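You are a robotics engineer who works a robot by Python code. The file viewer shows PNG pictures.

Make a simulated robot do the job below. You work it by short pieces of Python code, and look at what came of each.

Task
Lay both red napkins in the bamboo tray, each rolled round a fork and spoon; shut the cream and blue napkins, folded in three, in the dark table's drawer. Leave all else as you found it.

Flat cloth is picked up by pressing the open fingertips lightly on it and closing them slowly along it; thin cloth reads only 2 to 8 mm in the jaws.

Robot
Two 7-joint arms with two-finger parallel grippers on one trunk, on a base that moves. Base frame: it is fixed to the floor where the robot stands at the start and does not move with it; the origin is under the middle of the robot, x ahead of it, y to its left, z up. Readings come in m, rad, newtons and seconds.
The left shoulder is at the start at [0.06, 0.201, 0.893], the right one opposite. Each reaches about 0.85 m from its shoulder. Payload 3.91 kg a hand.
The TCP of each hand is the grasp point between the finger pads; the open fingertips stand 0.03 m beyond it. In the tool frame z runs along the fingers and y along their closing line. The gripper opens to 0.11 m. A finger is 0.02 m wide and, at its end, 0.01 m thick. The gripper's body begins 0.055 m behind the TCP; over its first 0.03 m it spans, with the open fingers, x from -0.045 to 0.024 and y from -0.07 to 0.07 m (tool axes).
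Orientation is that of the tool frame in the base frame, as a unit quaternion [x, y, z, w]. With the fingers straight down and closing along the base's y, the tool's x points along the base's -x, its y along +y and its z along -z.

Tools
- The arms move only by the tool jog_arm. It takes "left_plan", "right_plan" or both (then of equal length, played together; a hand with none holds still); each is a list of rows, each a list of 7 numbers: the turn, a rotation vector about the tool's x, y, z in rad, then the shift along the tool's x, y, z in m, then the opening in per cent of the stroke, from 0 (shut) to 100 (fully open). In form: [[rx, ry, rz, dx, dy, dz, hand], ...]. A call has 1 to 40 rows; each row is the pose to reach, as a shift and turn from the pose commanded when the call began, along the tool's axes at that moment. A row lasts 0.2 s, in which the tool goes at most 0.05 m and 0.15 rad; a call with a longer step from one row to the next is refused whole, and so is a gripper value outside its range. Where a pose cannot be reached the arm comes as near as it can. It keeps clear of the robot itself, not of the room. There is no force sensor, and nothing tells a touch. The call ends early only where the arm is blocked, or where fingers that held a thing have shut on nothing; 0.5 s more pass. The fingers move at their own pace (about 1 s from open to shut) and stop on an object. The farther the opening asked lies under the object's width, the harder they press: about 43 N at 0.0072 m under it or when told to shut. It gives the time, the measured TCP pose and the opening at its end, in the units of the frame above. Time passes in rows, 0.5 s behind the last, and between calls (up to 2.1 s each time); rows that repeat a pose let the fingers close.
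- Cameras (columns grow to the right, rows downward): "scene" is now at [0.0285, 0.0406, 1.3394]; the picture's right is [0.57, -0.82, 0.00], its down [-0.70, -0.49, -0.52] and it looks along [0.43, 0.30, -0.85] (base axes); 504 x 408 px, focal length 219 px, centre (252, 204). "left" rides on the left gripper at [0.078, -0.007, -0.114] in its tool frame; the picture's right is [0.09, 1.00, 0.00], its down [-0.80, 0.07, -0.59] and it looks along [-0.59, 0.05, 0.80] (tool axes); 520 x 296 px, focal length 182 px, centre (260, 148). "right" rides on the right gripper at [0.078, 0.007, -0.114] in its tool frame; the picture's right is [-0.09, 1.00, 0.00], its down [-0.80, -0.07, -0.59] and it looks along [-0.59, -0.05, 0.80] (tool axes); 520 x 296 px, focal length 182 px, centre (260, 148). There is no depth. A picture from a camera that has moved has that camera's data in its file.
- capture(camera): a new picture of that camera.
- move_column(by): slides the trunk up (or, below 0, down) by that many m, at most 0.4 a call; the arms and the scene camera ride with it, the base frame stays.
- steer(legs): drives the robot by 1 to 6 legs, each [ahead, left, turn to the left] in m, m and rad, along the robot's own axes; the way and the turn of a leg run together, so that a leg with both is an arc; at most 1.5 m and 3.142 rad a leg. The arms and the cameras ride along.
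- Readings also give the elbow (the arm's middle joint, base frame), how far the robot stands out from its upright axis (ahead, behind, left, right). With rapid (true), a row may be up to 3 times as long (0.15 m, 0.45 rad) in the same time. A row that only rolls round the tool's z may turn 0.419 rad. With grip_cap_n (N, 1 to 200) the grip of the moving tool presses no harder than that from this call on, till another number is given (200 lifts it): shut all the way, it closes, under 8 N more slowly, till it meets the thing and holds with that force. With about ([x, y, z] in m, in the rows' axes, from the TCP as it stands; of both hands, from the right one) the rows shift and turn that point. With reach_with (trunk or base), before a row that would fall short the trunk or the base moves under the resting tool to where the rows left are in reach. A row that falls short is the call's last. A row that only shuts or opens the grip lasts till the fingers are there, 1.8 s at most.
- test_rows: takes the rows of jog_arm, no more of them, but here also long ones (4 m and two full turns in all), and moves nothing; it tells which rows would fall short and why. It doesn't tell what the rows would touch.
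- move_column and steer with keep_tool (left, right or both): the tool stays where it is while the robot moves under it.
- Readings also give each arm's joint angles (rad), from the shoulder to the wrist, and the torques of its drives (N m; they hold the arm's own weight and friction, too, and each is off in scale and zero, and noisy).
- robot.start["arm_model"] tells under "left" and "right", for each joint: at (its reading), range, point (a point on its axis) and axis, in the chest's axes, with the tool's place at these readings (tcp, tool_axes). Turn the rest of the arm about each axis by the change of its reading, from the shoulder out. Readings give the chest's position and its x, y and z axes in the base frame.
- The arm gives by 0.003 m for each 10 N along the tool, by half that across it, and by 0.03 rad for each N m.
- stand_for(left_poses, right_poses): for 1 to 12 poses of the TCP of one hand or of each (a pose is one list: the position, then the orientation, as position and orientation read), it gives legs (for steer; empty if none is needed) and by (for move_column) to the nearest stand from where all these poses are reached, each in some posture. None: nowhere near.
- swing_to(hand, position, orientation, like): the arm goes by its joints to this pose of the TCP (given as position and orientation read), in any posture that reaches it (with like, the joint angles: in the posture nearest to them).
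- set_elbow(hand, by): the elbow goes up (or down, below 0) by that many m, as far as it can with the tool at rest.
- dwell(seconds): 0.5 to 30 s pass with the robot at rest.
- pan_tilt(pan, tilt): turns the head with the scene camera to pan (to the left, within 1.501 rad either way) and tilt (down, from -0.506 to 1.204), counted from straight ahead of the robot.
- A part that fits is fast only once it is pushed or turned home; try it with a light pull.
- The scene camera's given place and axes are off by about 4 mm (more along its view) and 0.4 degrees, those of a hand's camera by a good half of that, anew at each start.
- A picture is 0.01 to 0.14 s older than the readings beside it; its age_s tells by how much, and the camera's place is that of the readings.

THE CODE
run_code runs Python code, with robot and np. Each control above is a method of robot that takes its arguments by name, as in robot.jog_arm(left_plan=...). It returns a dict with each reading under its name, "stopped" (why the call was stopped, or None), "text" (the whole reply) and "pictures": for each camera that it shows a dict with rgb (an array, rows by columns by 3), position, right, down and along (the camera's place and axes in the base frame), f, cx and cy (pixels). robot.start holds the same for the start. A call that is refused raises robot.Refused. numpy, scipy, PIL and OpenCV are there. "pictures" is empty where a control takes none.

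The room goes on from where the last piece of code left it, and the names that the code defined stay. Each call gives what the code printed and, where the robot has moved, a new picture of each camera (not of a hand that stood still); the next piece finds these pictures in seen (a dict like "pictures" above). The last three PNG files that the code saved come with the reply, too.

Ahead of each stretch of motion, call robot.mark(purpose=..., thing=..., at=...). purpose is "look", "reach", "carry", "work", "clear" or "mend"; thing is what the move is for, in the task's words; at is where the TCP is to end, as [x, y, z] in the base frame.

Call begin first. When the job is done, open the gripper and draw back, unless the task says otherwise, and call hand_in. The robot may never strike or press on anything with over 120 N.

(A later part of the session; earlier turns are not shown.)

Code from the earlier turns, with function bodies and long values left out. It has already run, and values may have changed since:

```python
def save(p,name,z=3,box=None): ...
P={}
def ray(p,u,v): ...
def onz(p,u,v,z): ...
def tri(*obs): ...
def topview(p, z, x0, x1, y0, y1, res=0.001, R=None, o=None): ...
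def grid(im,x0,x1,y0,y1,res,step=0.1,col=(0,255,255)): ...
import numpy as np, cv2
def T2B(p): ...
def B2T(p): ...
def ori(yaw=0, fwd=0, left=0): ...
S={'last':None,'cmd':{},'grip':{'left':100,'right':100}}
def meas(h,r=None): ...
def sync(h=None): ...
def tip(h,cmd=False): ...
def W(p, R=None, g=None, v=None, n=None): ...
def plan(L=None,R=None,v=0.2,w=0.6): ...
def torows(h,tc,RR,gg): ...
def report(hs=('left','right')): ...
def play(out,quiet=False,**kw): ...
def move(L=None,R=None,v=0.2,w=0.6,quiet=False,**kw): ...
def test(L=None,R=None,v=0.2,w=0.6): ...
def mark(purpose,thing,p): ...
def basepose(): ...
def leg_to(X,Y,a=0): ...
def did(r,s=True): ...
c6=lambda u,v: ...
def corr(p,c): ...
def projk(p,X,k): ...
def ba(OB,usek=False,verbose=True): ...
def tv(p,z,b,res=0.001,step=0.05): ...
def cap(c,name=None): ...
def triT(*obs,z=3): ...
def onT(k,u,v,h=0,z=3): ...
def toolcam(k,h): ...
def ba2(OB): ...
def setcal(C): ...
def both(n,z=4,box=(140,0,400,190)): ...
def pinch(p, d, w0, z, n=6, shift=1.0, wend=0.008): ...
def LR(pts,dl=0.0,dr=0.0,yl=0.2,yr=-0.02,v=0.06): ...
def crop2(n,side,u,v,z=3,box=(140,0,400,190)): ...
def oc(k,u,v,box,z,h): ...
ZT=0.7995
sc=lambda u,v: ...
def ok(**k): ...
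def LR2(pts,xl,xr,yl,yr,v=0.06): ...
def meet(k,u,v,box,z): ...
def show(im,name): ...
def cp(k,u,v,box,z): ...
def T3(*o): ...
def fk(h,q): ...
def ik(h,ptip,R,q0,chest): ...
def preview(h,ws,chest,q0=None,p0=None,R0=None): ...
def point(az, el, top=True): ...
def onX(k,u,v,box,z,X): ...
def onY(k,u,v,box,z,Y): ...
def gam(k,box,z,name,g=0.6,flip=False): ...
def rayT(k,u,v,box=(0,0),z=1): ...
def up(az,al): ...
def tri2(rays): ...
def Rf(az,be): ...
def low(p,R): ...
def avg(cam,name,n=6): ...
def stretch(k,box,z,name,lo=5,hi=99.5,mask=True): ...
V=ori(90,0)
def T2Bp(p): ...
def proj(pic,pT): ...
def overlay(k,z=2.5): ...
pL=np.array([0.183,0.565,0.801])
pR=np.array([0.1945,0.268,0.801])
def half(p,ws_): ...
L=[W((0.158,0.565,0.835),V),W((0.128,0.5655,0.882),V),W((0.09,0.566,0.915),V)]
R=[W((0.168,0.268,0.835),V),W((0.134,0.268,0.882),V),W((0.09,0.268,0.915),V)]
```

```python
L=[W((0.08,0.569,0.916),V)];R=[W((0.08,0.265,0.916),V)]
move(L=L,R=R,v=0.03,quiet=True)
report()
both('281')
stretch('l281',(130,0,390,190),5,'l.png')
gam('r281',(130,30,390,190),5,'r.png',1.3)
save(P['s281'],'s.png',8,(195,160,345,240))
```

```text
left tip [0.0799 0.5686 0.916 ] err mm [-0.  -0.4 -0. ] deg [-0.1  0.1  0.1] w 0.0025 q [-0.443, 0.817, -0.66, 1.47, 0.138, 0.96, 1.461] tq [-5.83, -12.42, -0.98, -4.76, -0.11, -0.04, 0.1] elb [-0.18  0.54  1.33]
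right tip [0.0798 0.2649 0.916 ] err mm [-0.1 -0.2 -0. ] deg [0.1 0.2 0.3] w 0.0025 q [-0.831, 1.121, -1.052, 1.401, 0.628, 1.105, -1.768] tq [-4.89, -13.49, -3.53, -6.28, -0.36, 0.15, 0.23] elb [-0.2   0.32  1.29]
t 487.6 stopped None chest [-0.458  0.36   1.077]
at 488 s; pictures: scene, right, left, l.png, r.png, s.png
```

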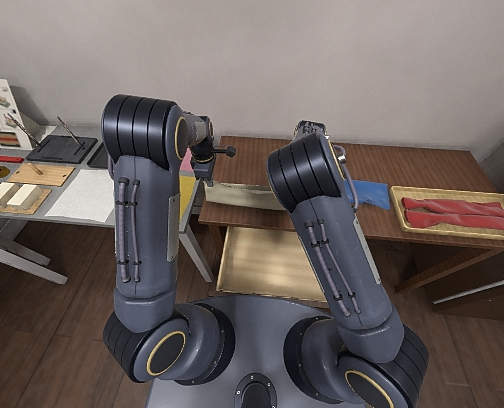

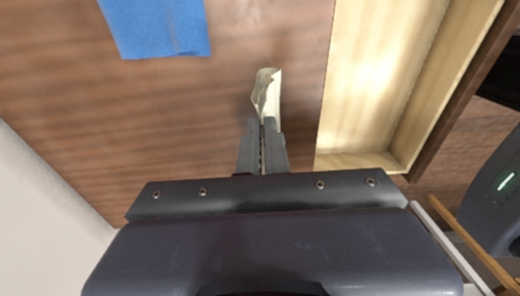

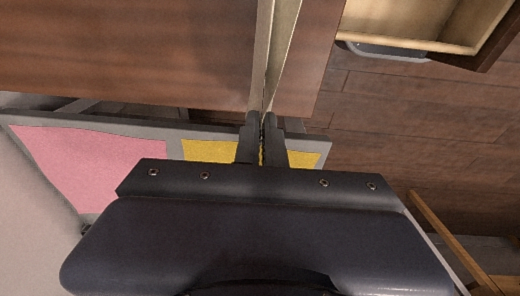

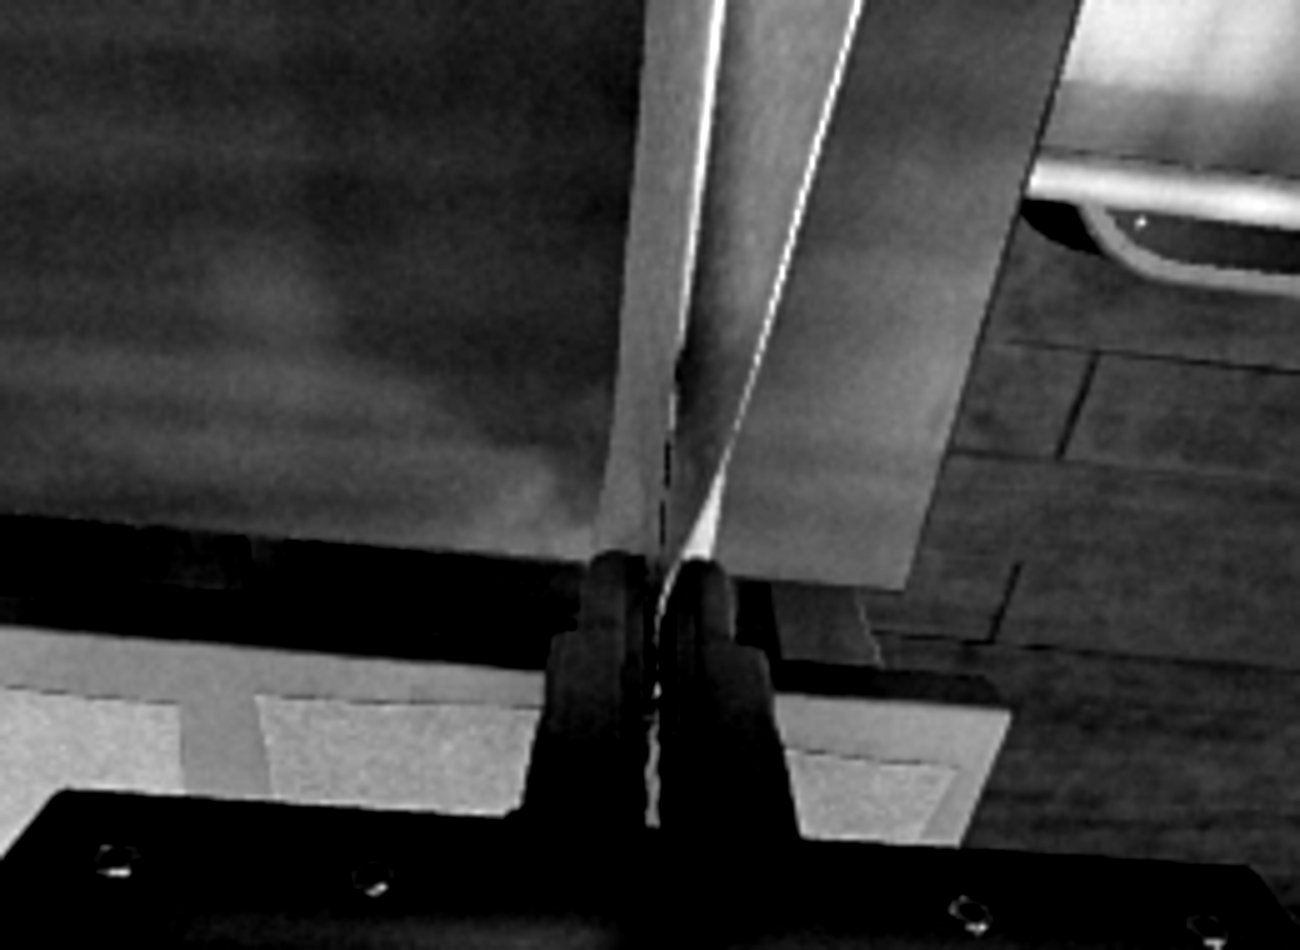

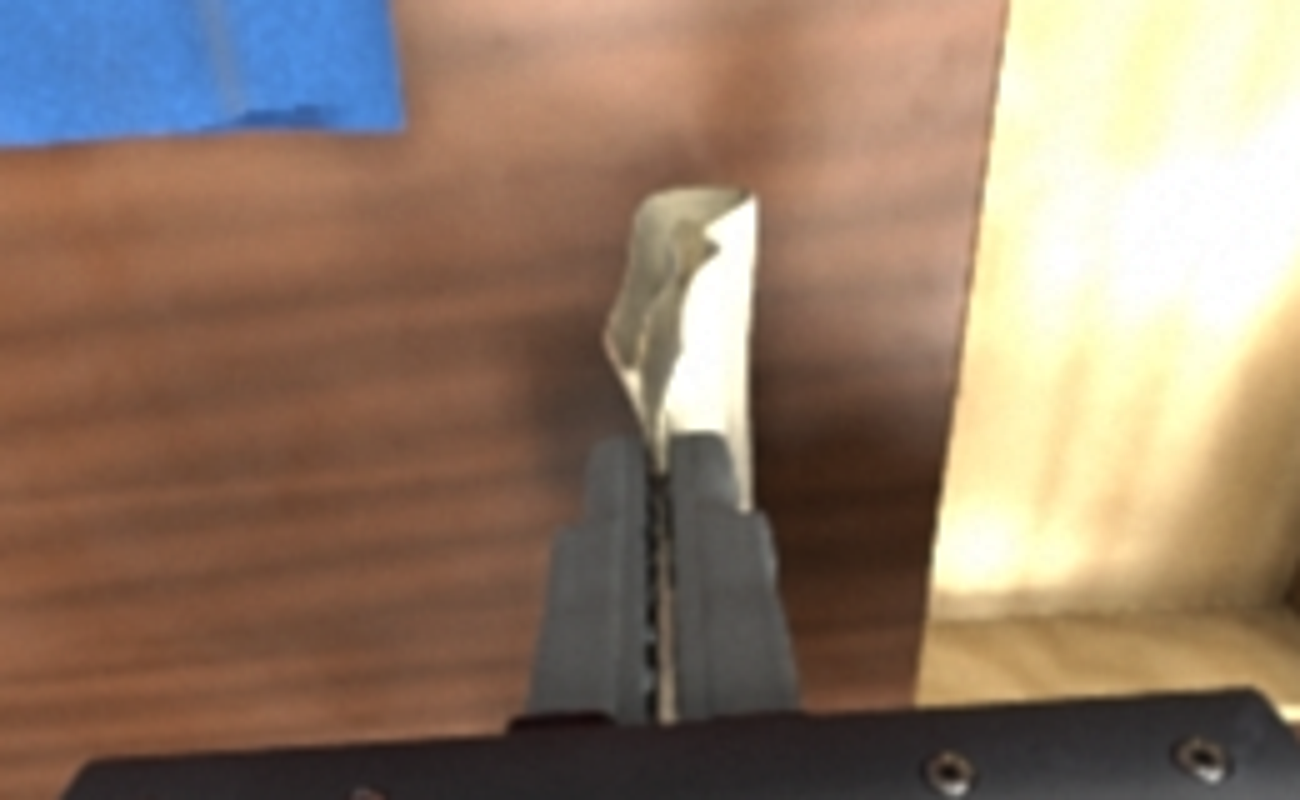

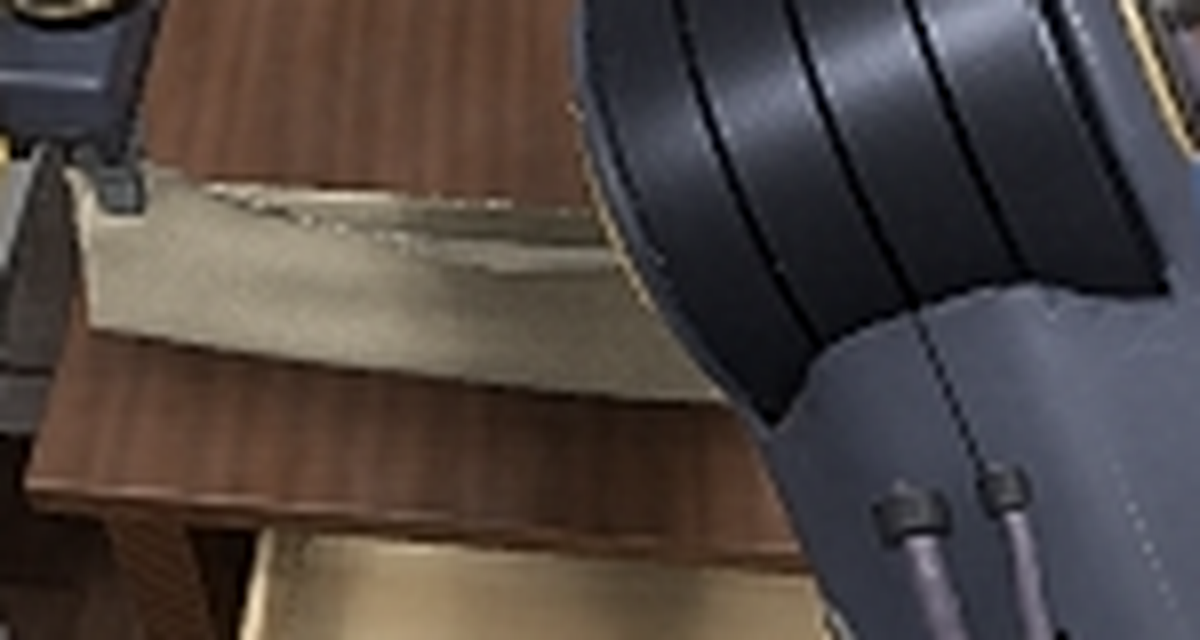

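```python
mark('carry','cream napkin',(0.04,0.225,0.916))
did(robot.steer(legs=[leg_to(-0.50,0.17,0)]))
report();print(basepose())
a=tip('left',True);b_=tip('right',True);print(a,b_)
yL,yR=0.4255,0.1215
path=[(-0.10,0.905,-5),(-0.19,0.87,-12),(-0.212,0.815,-15),(-0.223,0.775,-16)]
L=[W((x,yL,z),ori(90,f)) for x,z,f in path];R=[W((x,yR,z),ori(90,f)) for x,z,f in path]
path2=[(-0.214,0.746,-17),(-0.192,0.722,-19),(-0.170,0.703,-21),(-0.152,0.689,-22)]
L2=[W((x,yL,z),ori(90,f)) for x,z,f in path2];R2=[W((x,yR,z),ori(90,f)) for x,z,f in path2]
print(ok(L=L+L2,R=R+R2))
ch=B2T(np.array(S['last']['chest position']))
preview('left',[(w['p'],w['R']) for w in L+L2],ch);preview('right',[(w['p'],w['R']) for w in R+R2],ch)
```

```text
left tip [0.0346 0.3757 0.9167] err mm [0. 0. 0.] deg [0. 0. 0.] w 0.0025 q [-0.442, 0.819, -0.66, 1.468, 0.138, 0.962, 1.459] tq [-3.4, -13.25, -1.43, -4.7, -0.22, -0.17, 0.02] elb [-0.22  0.35  1.33]
right tip [0.036  0.0712 0.9158] err mm [0. 0. 0.] deg [0. 0. 0.] w 0.0025 q [-0.829, 1.121, -1.051, 1.398, 0.628, 1.107, -1.766] tq [-6.41, -11.8, -3.09, -6.55, -0.25, 0.15, 0.25] elb [-0.24  0.13  1.29]
t 489.7 stopped None chest [-0.503  0.164  1.077]
[-0.5035  0.1613 -0.003 ]
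[0.0346 0.3757 0.9167] [0.036  0.0712 0.9158]
15 rows: every row is in reach
True
left [-0.1    0.426  0.905] q [-0.48  0.58 -0.76  1.92  0.03  0.81  1.37] err 0.0 elb [-0.28  0.38  1.37] wrist [-0.08  0.43  1.14]
left [-0.19   0.426  0.87 ] q [-0.48  0.57 -0.78  2.15  0.    0.7   1.36] err 0.0 elb [-0.28  0.38  1.37] wrist [-0.14  0.43  1.1 ]
left [-0.212  0.426  0.815] q [-0.33  0.73 -0.68  2.18  0.07  0.54  1.3 ] err 0.0 elb [-0.23  0.38  1.34] wrist [-0.15  0.43  1.04]
left [-0.223  0.426  0.775] q [-0.23  0.85 -0.61  2.18  0.11  0.42  1.27] err 0.0 elb [-0.2   0.39  1.31] wrist [-0.16  0.43  1.  ]
left [-0.214  0.426  0.746] q [-0.17  0.95 -0.56  2.1   0.13  0.41  1.27] err 0.0 elb [-0.17  0.39  1.28] wrist [-0.15  0.43  0.97]
left [-0.192  0.426  0.722] q [-0.14  1.05 -0.54  1.97  0.14  0.48  1.28] err 0.0 elb [-0.15  0.38  1.25] wrist [-0.12  0.43  0.94]
left [-0.17   0.426  0.703] q [-0.12  1.13 -0.53  1.84  0.14  0.56  1.3 ] err 0.0 elb [-0.14  0.38  1.23] wrist [-0.09  0.43  0.92]
left [-0.152  0.426  0.689] q [-0.1   1.19 -0.52  1.73  0.15  0.62  1.31] err 0.0 elb [-0.13  0.38  1.21] wrist [-0.06  0.43  0.91]
right [-0.1    0.122  0.905] q [-1.15  1.04 -1.04  1.81  0.66  1.   -1.69] err 0.0 elb [-0.32  0.15  1.33] wrist [-0.08  0.12  1.14]
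right [-0.19   0.122  0.87 ] q [-1.22  1.03 -0.96  2.03  0.72  0.93 -1.71] err 0.0 elb [-0.34  0.16  1.33] wrist [-0.14  0.12  1.1 ]
right [-0.212  0.122  0.815] q [-1.12  1.14 -0.83  2.06  0.83  0.82 -1.79] err 0.0 elb [-0.31  0.17  1.31] wrist [-0.15  0.12  1.04]
right [-0.223  0.122  0.775] q [-1.04  1.22 -0.73  2.06  0.91  0.72 -1.86] err 0.0 elb [-0.28  0.18  1.28] wrist [-0.16  0.12  1.  ]
right [-0.214  0.122  0.746] q [-0.97  1.3  -0.69  1.99  0.94  0.71 -1.88] err 0.0 elb [-0.26  0.18  1.25] wrist [-0.15  0.12  0.97]
right [-0.192  0.122  0.722] q [-0.9   1.39 -0.7   1.86  0.91  0.76 -1.87] err 0.0 elb [-0.24  0.18  1.22] wrist [-0.12  0.12  0.94]
right [-0.17   0.122  0.703] q [-0.84  1.46 -0.71  1.73  0.88  0.83 -1.84] err 0.0 elb [-0.22  0.18  1.2 ] wrist [-0.09  0.12  0.92]
right [-0.152  0.122  0.689] q [-0.79  1.51 -0.72  1.63  0.86  0.88 -1.82] err 0.0 elb [-0.21  0.18  1.18] wrist [-0.06  0.12  0.91]
at 490 s; pictures: scene, right, left
```

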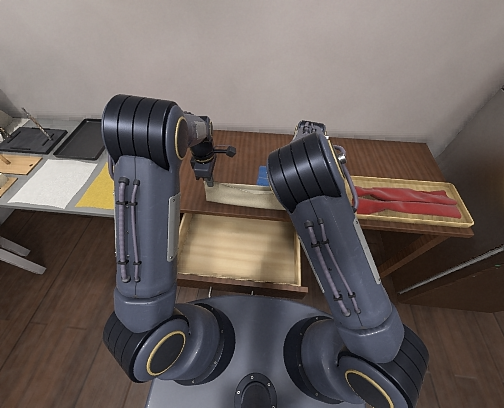

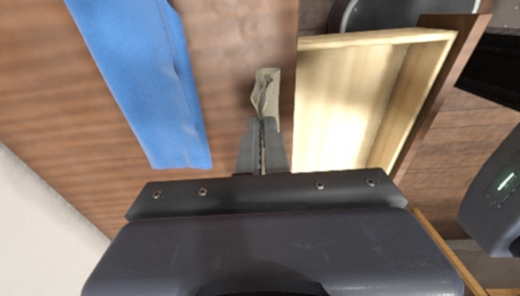

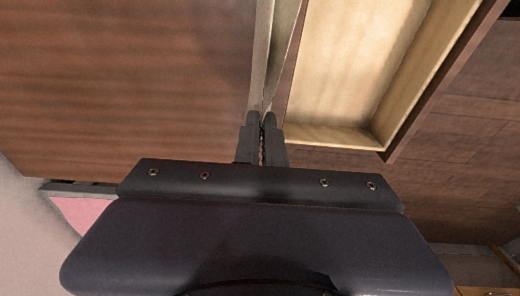

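```python
mark('carry','cream napkin',(-0.152,0.274,0.689))
move(L=L,R=R,v=0.15,quiet=True)
report()
both('282')
stretch('l282',(130,0,430,190),4,'l.png')
gam('r282',(130,0,430,190),4,'r.png',1.1)
save(P['s282'],'s.png',7,(160,200,330,310))
```

```text
left tip [-0.2229  0.4275  0.774 ] err mm [ 0.2  2.1 -1. ] deg [-0.3  0.1 -0.2] w 0.0025 q [-0.227, 0.845, -0.604, 2.182, 0.112, 0.421, 1.267] tq [-4.94, -10.21, -0.71, 0.24, -0.15, 0.22, 0.03] elb [-0.2   0.39  1.31]
right tip [-0.2236  0.1237  0.7747] err mm [-0.6  2.4 -0.2] deg [-0.4 -0.1  0. ] w 0.0025 q [-1.045, 1.218, -0.73, 2.063, 0.908, 0.714, -1.852] tq [-3.82, -11.15, -2.33, -1.6, -0.23, 0.47, 0.16] elb [-0.29  0.18  1.28]
t 493.8 stopped None chest [-0.503  0.168  1.078]
at 494 s; pictures: scene, right, left, l.png, r.png, s.png
```

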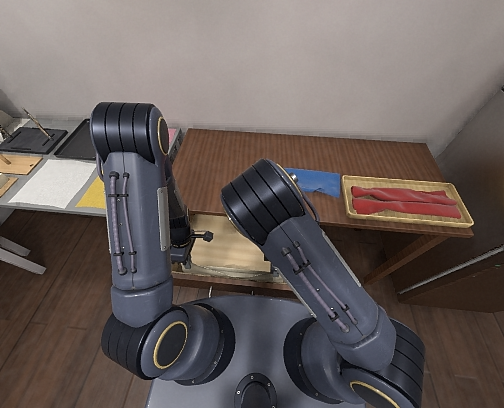

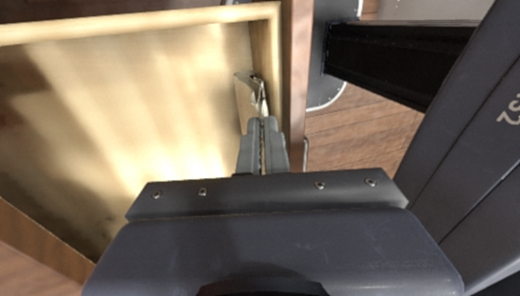

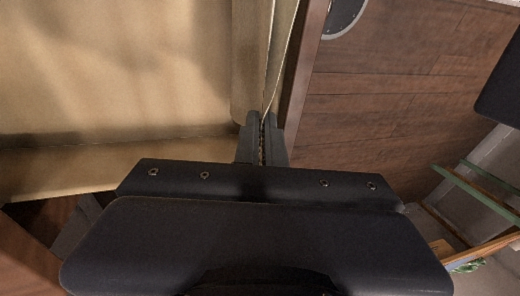

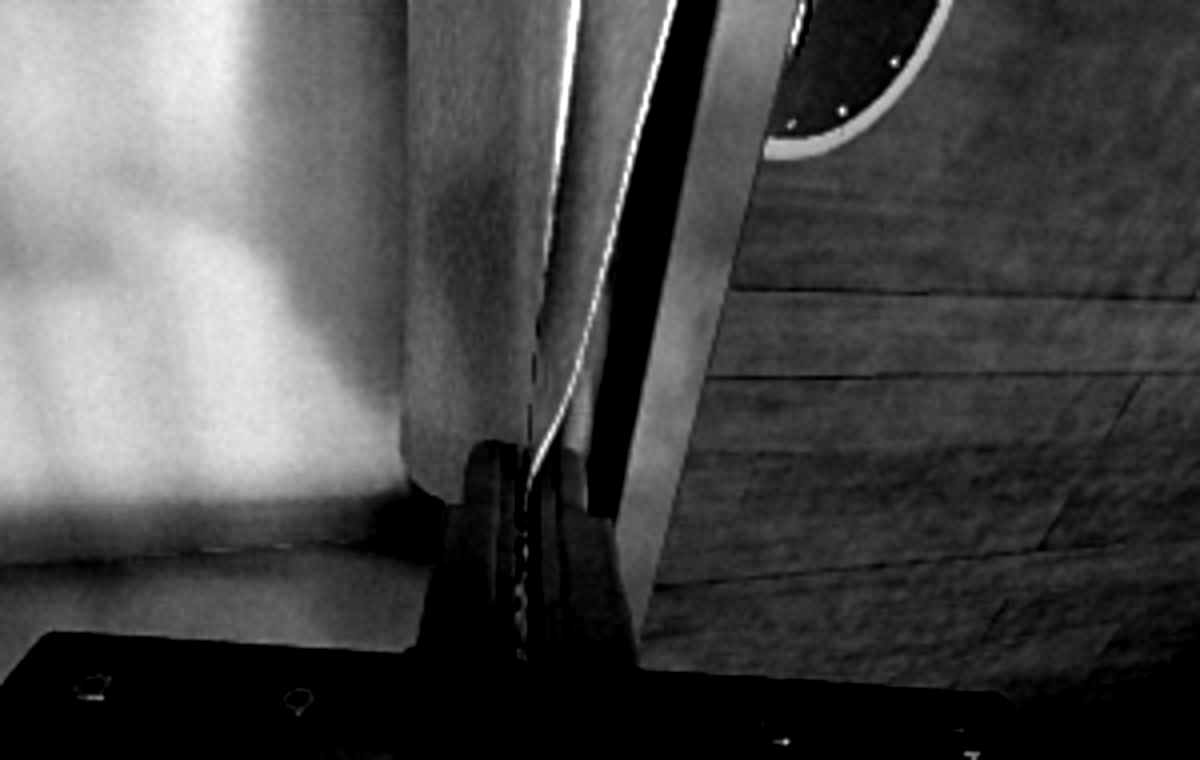

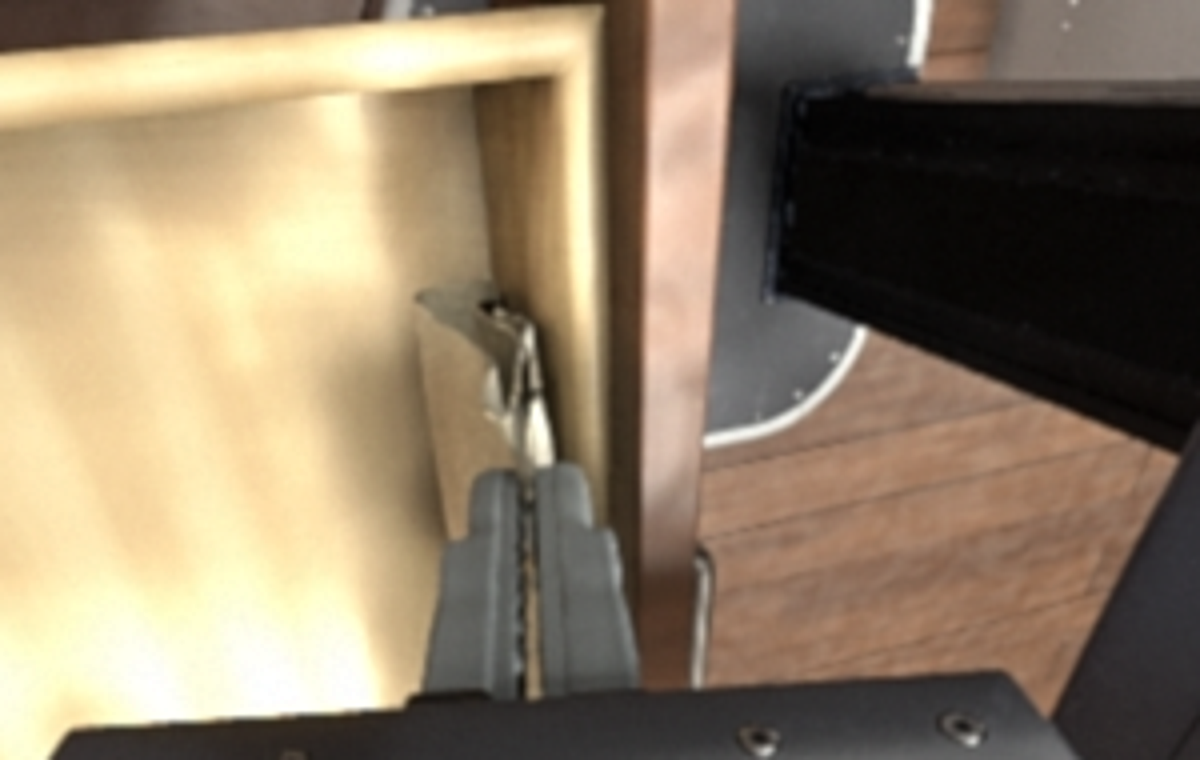

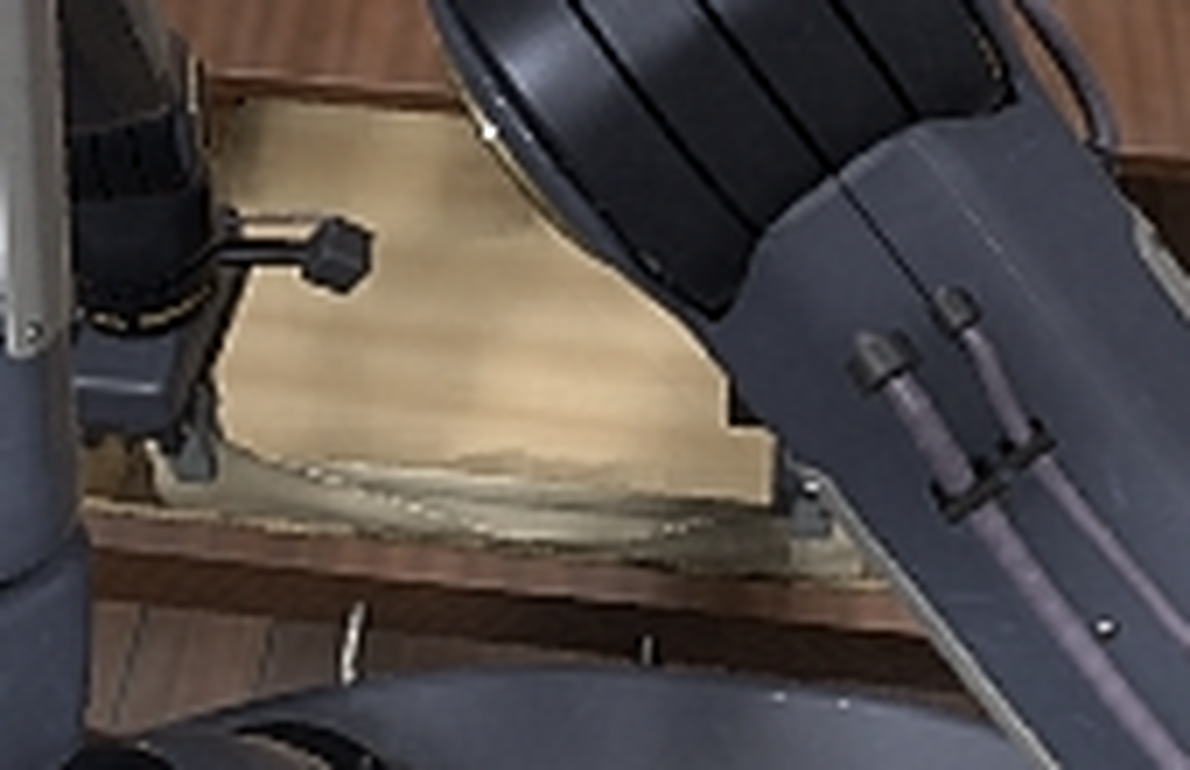

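```python
move(L=L2,R=R2,v=0.07,quiet=True)
report()
both('283')
stretch('l283',(130,0,430,190),4,'l.png')
gam('r283',(130,0,430,190),4,'r.png',1.1)
save(P['s283'],'s.png',7,(160,200,330,310))
```

```text
left tip [-0.1514  0.4273  0.6877] err mm [ 0.5  2.  -1.3] deg [-0.3 -0.1  0. ] w 0.0025 q [-0.101, 1.185, -0.522, 1.74, 0.157, 0.616, 1.3] tq [-6.03, -13.71, -1.05, -0.3, -0.15, 0.32, 0.06] elb [-0.13  0.38  1.21]
right tip [-0.1514  0.1244  0.6887] err mm [ 0.5  3.  -0.2] deg [-0.2 -0.2  0. ] w 0.0025 q [-0.789, 1.506, -0.712, 1.635, 0.85, 0.871, -1.81] tq [-4.21, -13.42, -2.43, -2.22, -0.35, 0.54, 0.27] elb [-0.21  0.18  1.18]
t 497.5 stopped None chest [-0.503  0.168  1.078]
at 497 s; pictures: scene, right, left, l.png, r.png, s.png
```

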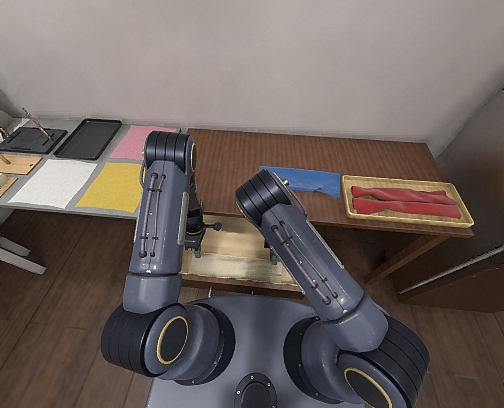

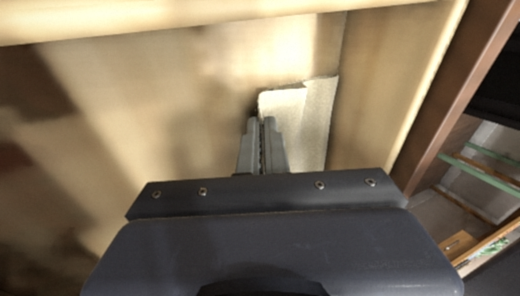

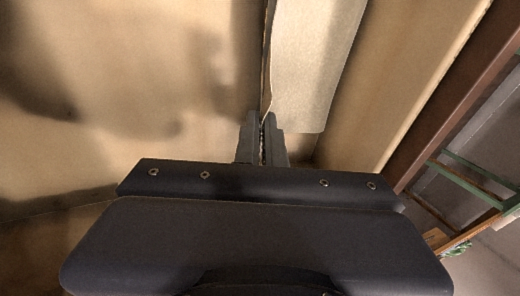

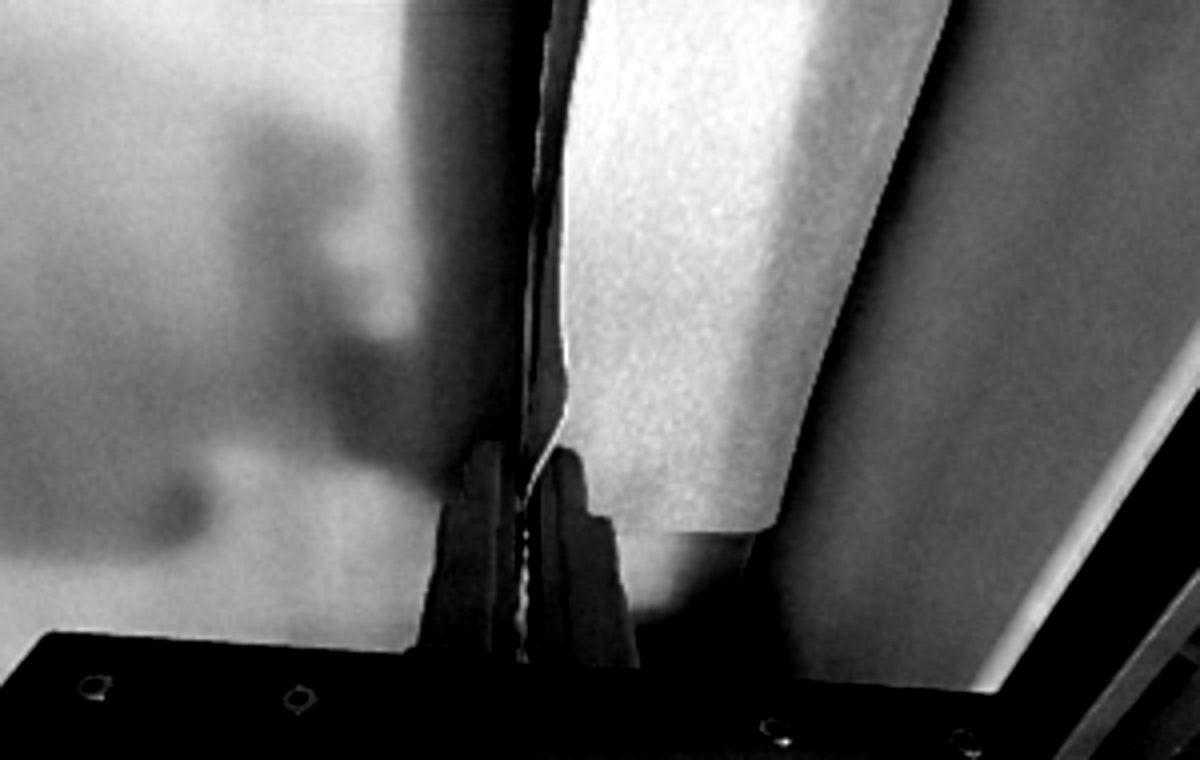

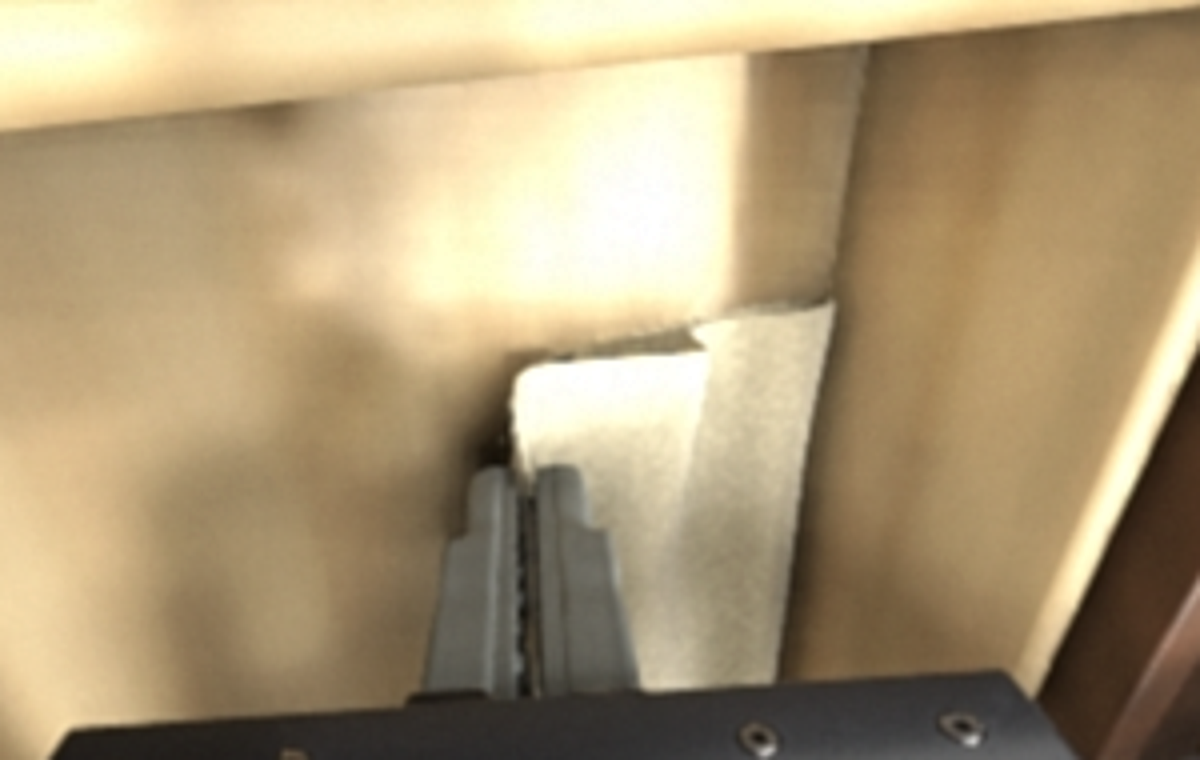

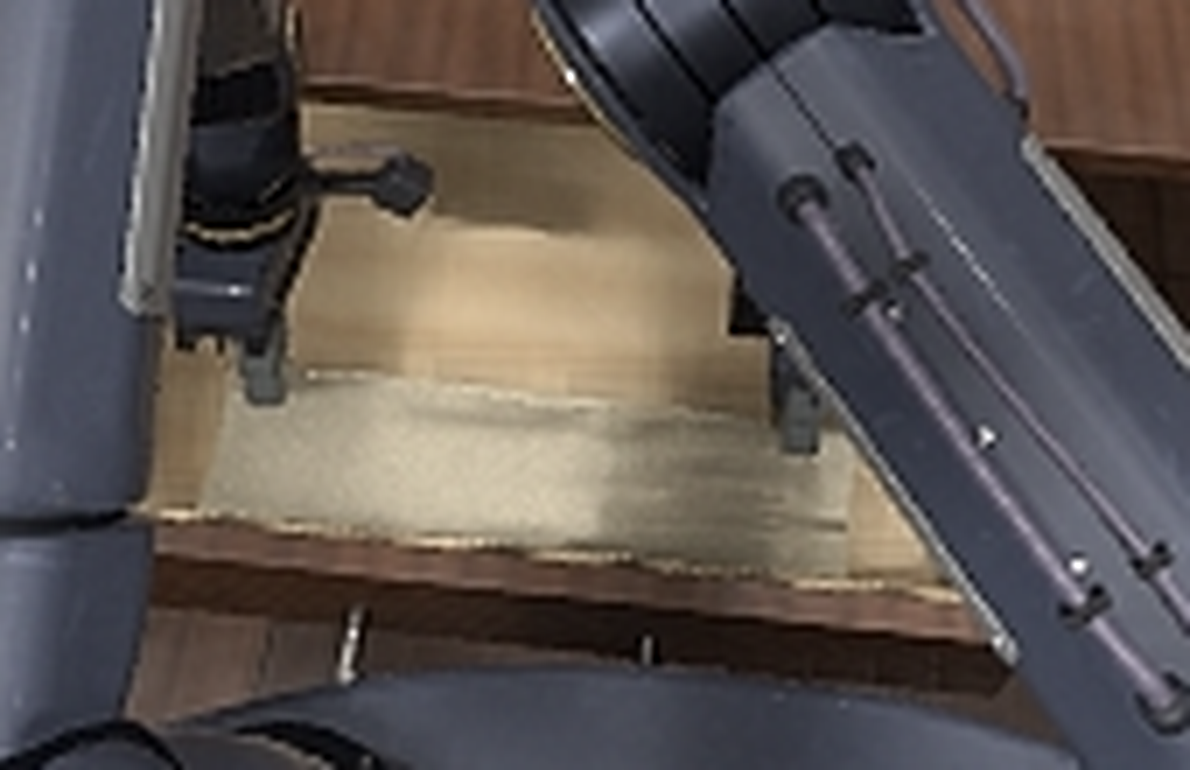

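```python
mark('clear','cream napkin',(-0.115,0.274,0.78))
move(L=[W((-0.146,yL,0.688),ori(90,-21))],R=[W((-0.146,yR,0.687),ori(90,-21))],v=0.03,quiet=True)
S['grip']={'left':0.003/0.11*100,'right':0.003/0.11*100}
def rel(y,dz=0):
    return [W(None,g=0.016),W((-0.132,y,0.690+dz),ori(90,-17),g=0.018,v=0.04),W((-0.118,y,0.695+dz),ori(90,-10),g=0.02,v=0.05),W((-0.110,y,0.72),ori(90,-3),g=0.025,v=0.1),W((-0.11,y,0.78),V,g=0.03)]
move(L=rel(yL),R=rel(yR,-0.001),v=0.15,quiet=True)
report()
both('284')
stretch('l284',(130,0,430,190),4,'l.png')
gam('r284',(130,0,430,190),4,'r.png',1.3)
save(P['s284'],'s.png',7,(160,200,330,310))
```

```text
left tip [-0.1096  0.4275  0.7793] err mm [ 0.3  2.1 -0.7] deg [-0.2 -0.1 -0.1] w 0.0306 q [-0.209, 0.817, -0.548, 2.033, 0.162, 0.305, 1.244] tq [-5.05, -10.36, -0.11, -1.4, -0.04, -0.11, 0.08] elb [-0.2   0.4   1.31]
right tip [-0.1103  0.1247  0.7799] err mm [-0.1  3.1 -0.1] deg [ 0.1  0.3 -0.1] w 0.0306 q [-1.002, 1.225, -0.805, 1.913, 0.927, 0.581, -1.883] tq [-4.08, -11.45, -2.3, -3.55, -0.09, 0.04, 0.21] elb [-0.27  0.18  1.28]
t 501.5 stopped None chest [-0.503  0.168  1.077]
at 502 s; pictures: scene, right, left, l.png, r.png, s.png
```

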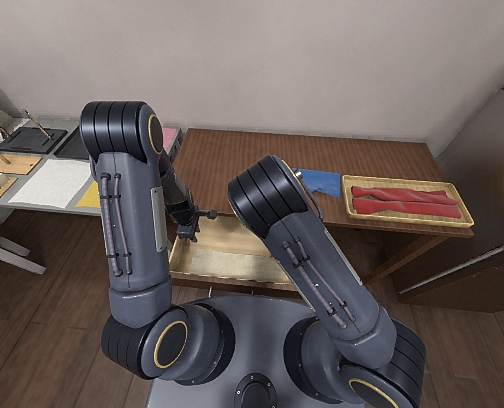

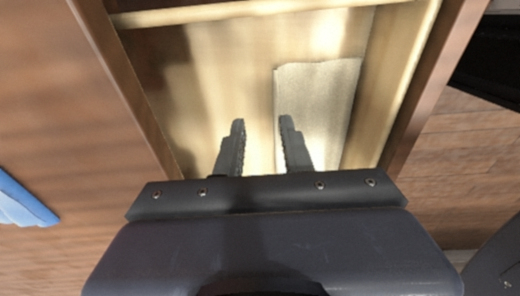

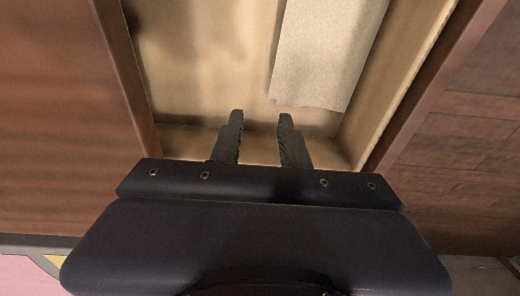

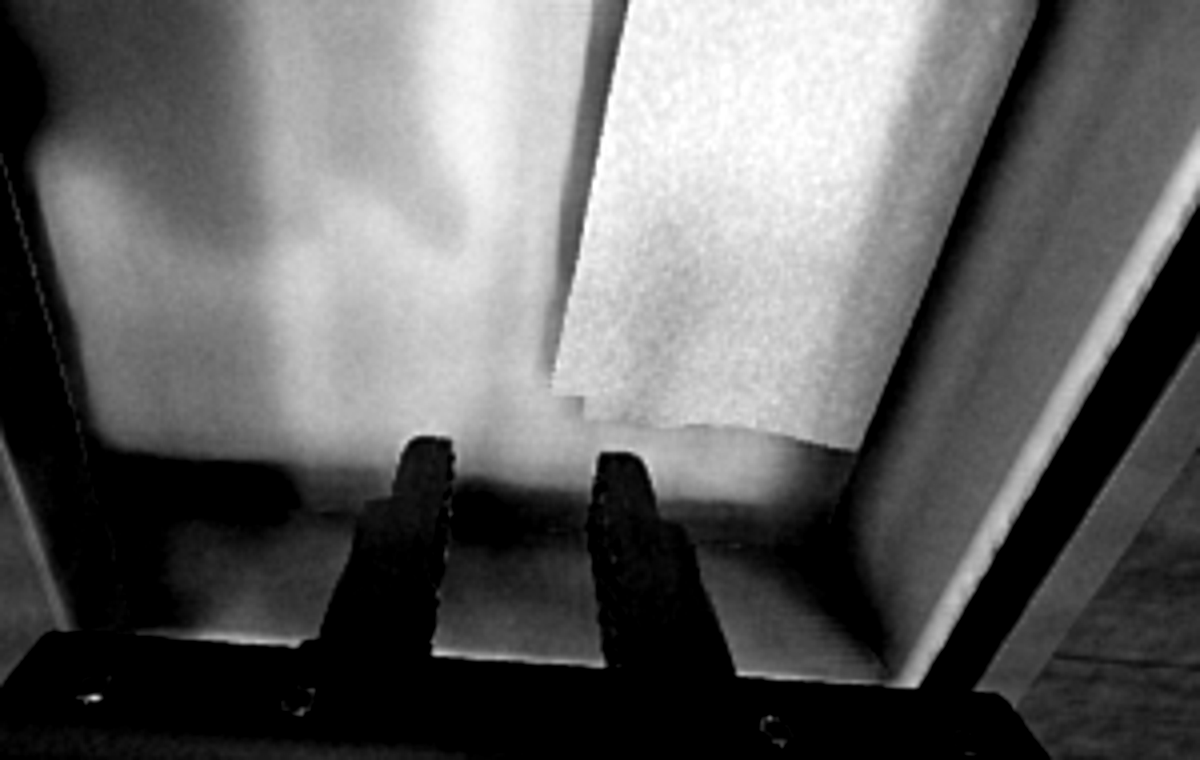

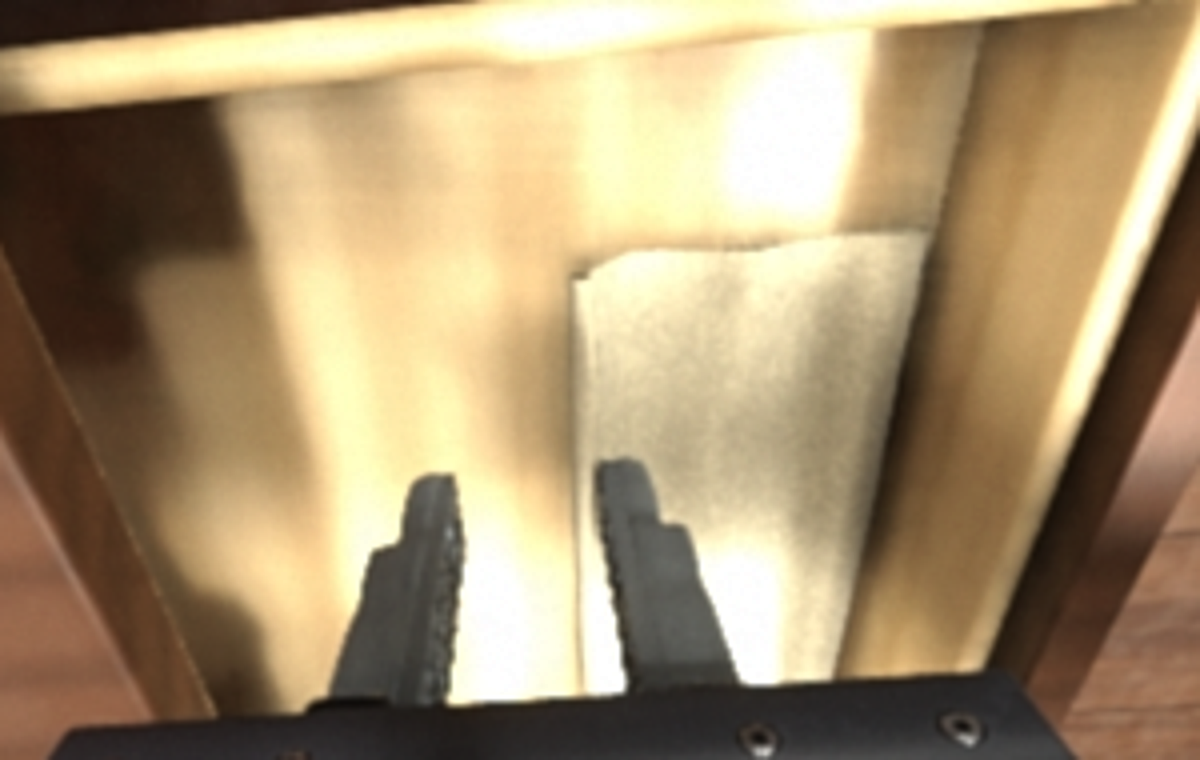

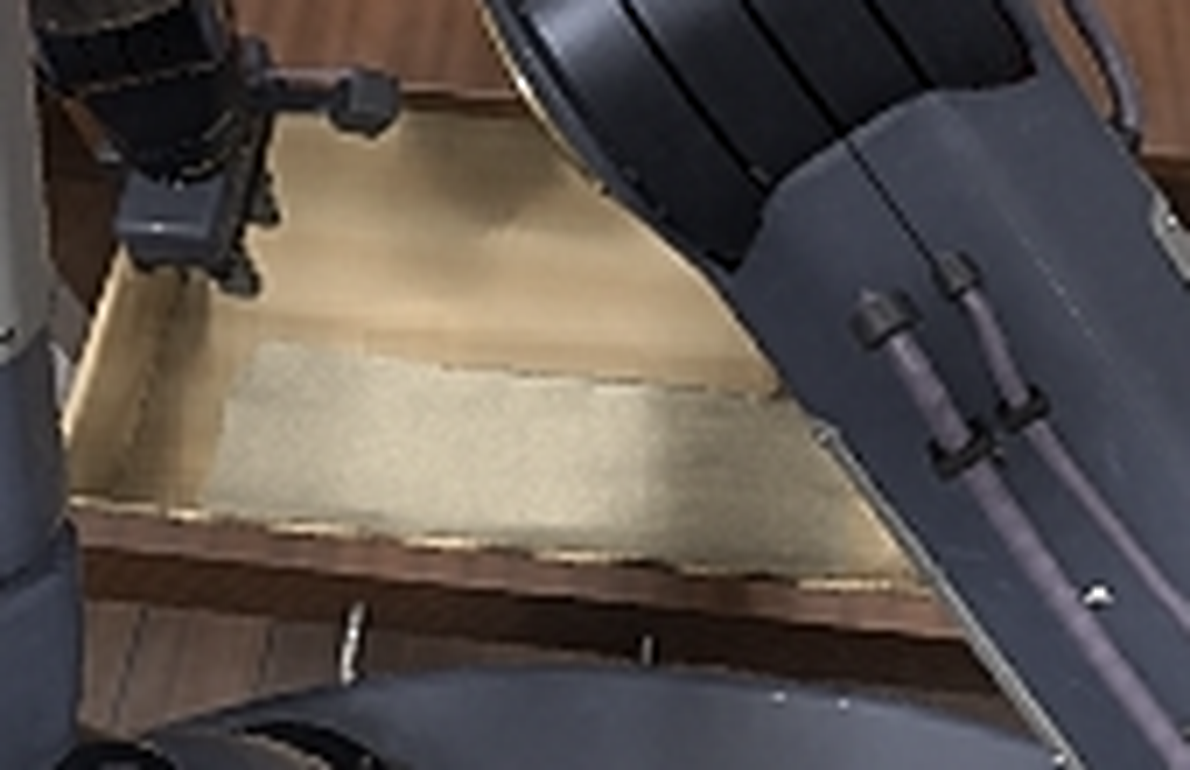

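```python
V3=ori(90,3)
L=[W((-0.09,0.40,0.845),V,g=0.04),W((0.04,0.27,0.875),V3,g=0.05),W((0.152,0.19,0.835),V3,g=0.05)]
R=[W((-0.09,0.10,0.845),V,g=0.04),W((0.03,-0.03,0.875),V3,g=0.055),W((0.128,-0.105,0.835),V3,g=0.06)]
if ok(L=L,R=R):
    mark('reach','blue napkin',(0.14,0.043,0.835))
    move(L=L,R=R,v=0.22,quiet=True)
report()
both('285')
gam('l285',(130,0,390,190),5,'l.png',1.0)
gam('r285',(130,0,390,190),5,'r.png',1.0)
show(tv(P['s285'],ZT,(0.03,0.33,-0.2,0.28),0.0005,0.05),'t.png')
```

```text
11 rows: every row is in reach
left tip [0.1523 0.1923 0.8351] err mm [0.4 2.5 0.1] deg [-0.4  0.   0. ] w 0.0497 q [-0.457, 1.379, -0.576, 0.733, 0.244, 1.136, 1.772] tq [-7.64, -19.44, -0.87, -4.94, -0.05, -0.21, 0.04] elb [-0.15  0.25  1.19]
right tip [ 0.1279 -0.1016  0.8356] err mm [-0.2  3.5  0.6] deg [-0.  -0.1  0.1] w 0.0605 q [-0.307, 1.244, -1.0, 1.058, 0.682, 1.056, -2.028] tq [-6.8, -15.97, -3.05, -5.78, -0.2, -0.01, 0.21] elb [-0.14  0.02  1.21]
t 505.0 stopped None chest [-0.502  0.166  1.077]
Traceback (most recent call last):
  File "code208", line 11, in <module>
    show(tv(P['s285'],ZT,(0.03,0.33,-0.2,0.28),0.0005,0.05),'t.png')
         ~~^^^^^^^^^^^^^^^^^^^^^^^^^^^^^^^^^^^^^^^^^^^^^^^^
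  File "code9", line 6, in tv
    return grid(topview(p,z,*b,res,RTm,TO),*b,res,step)
                ~~~~~~~^^^^^^^^^^^^^^^^^^^
  File "code4", line 18, in topview
    uv=proj(p,W).astype(np.float32)
       ~~~~^^^^^
  File "code179", line 6, in proj
    if zz<0.05: return None
       ^^^^^^^
ValueError: The truth value of an array with more than one element is ambiguous. Use a.any() or a.all()
at 505 s; pictures: scene, right, left, l.png, r.png
```

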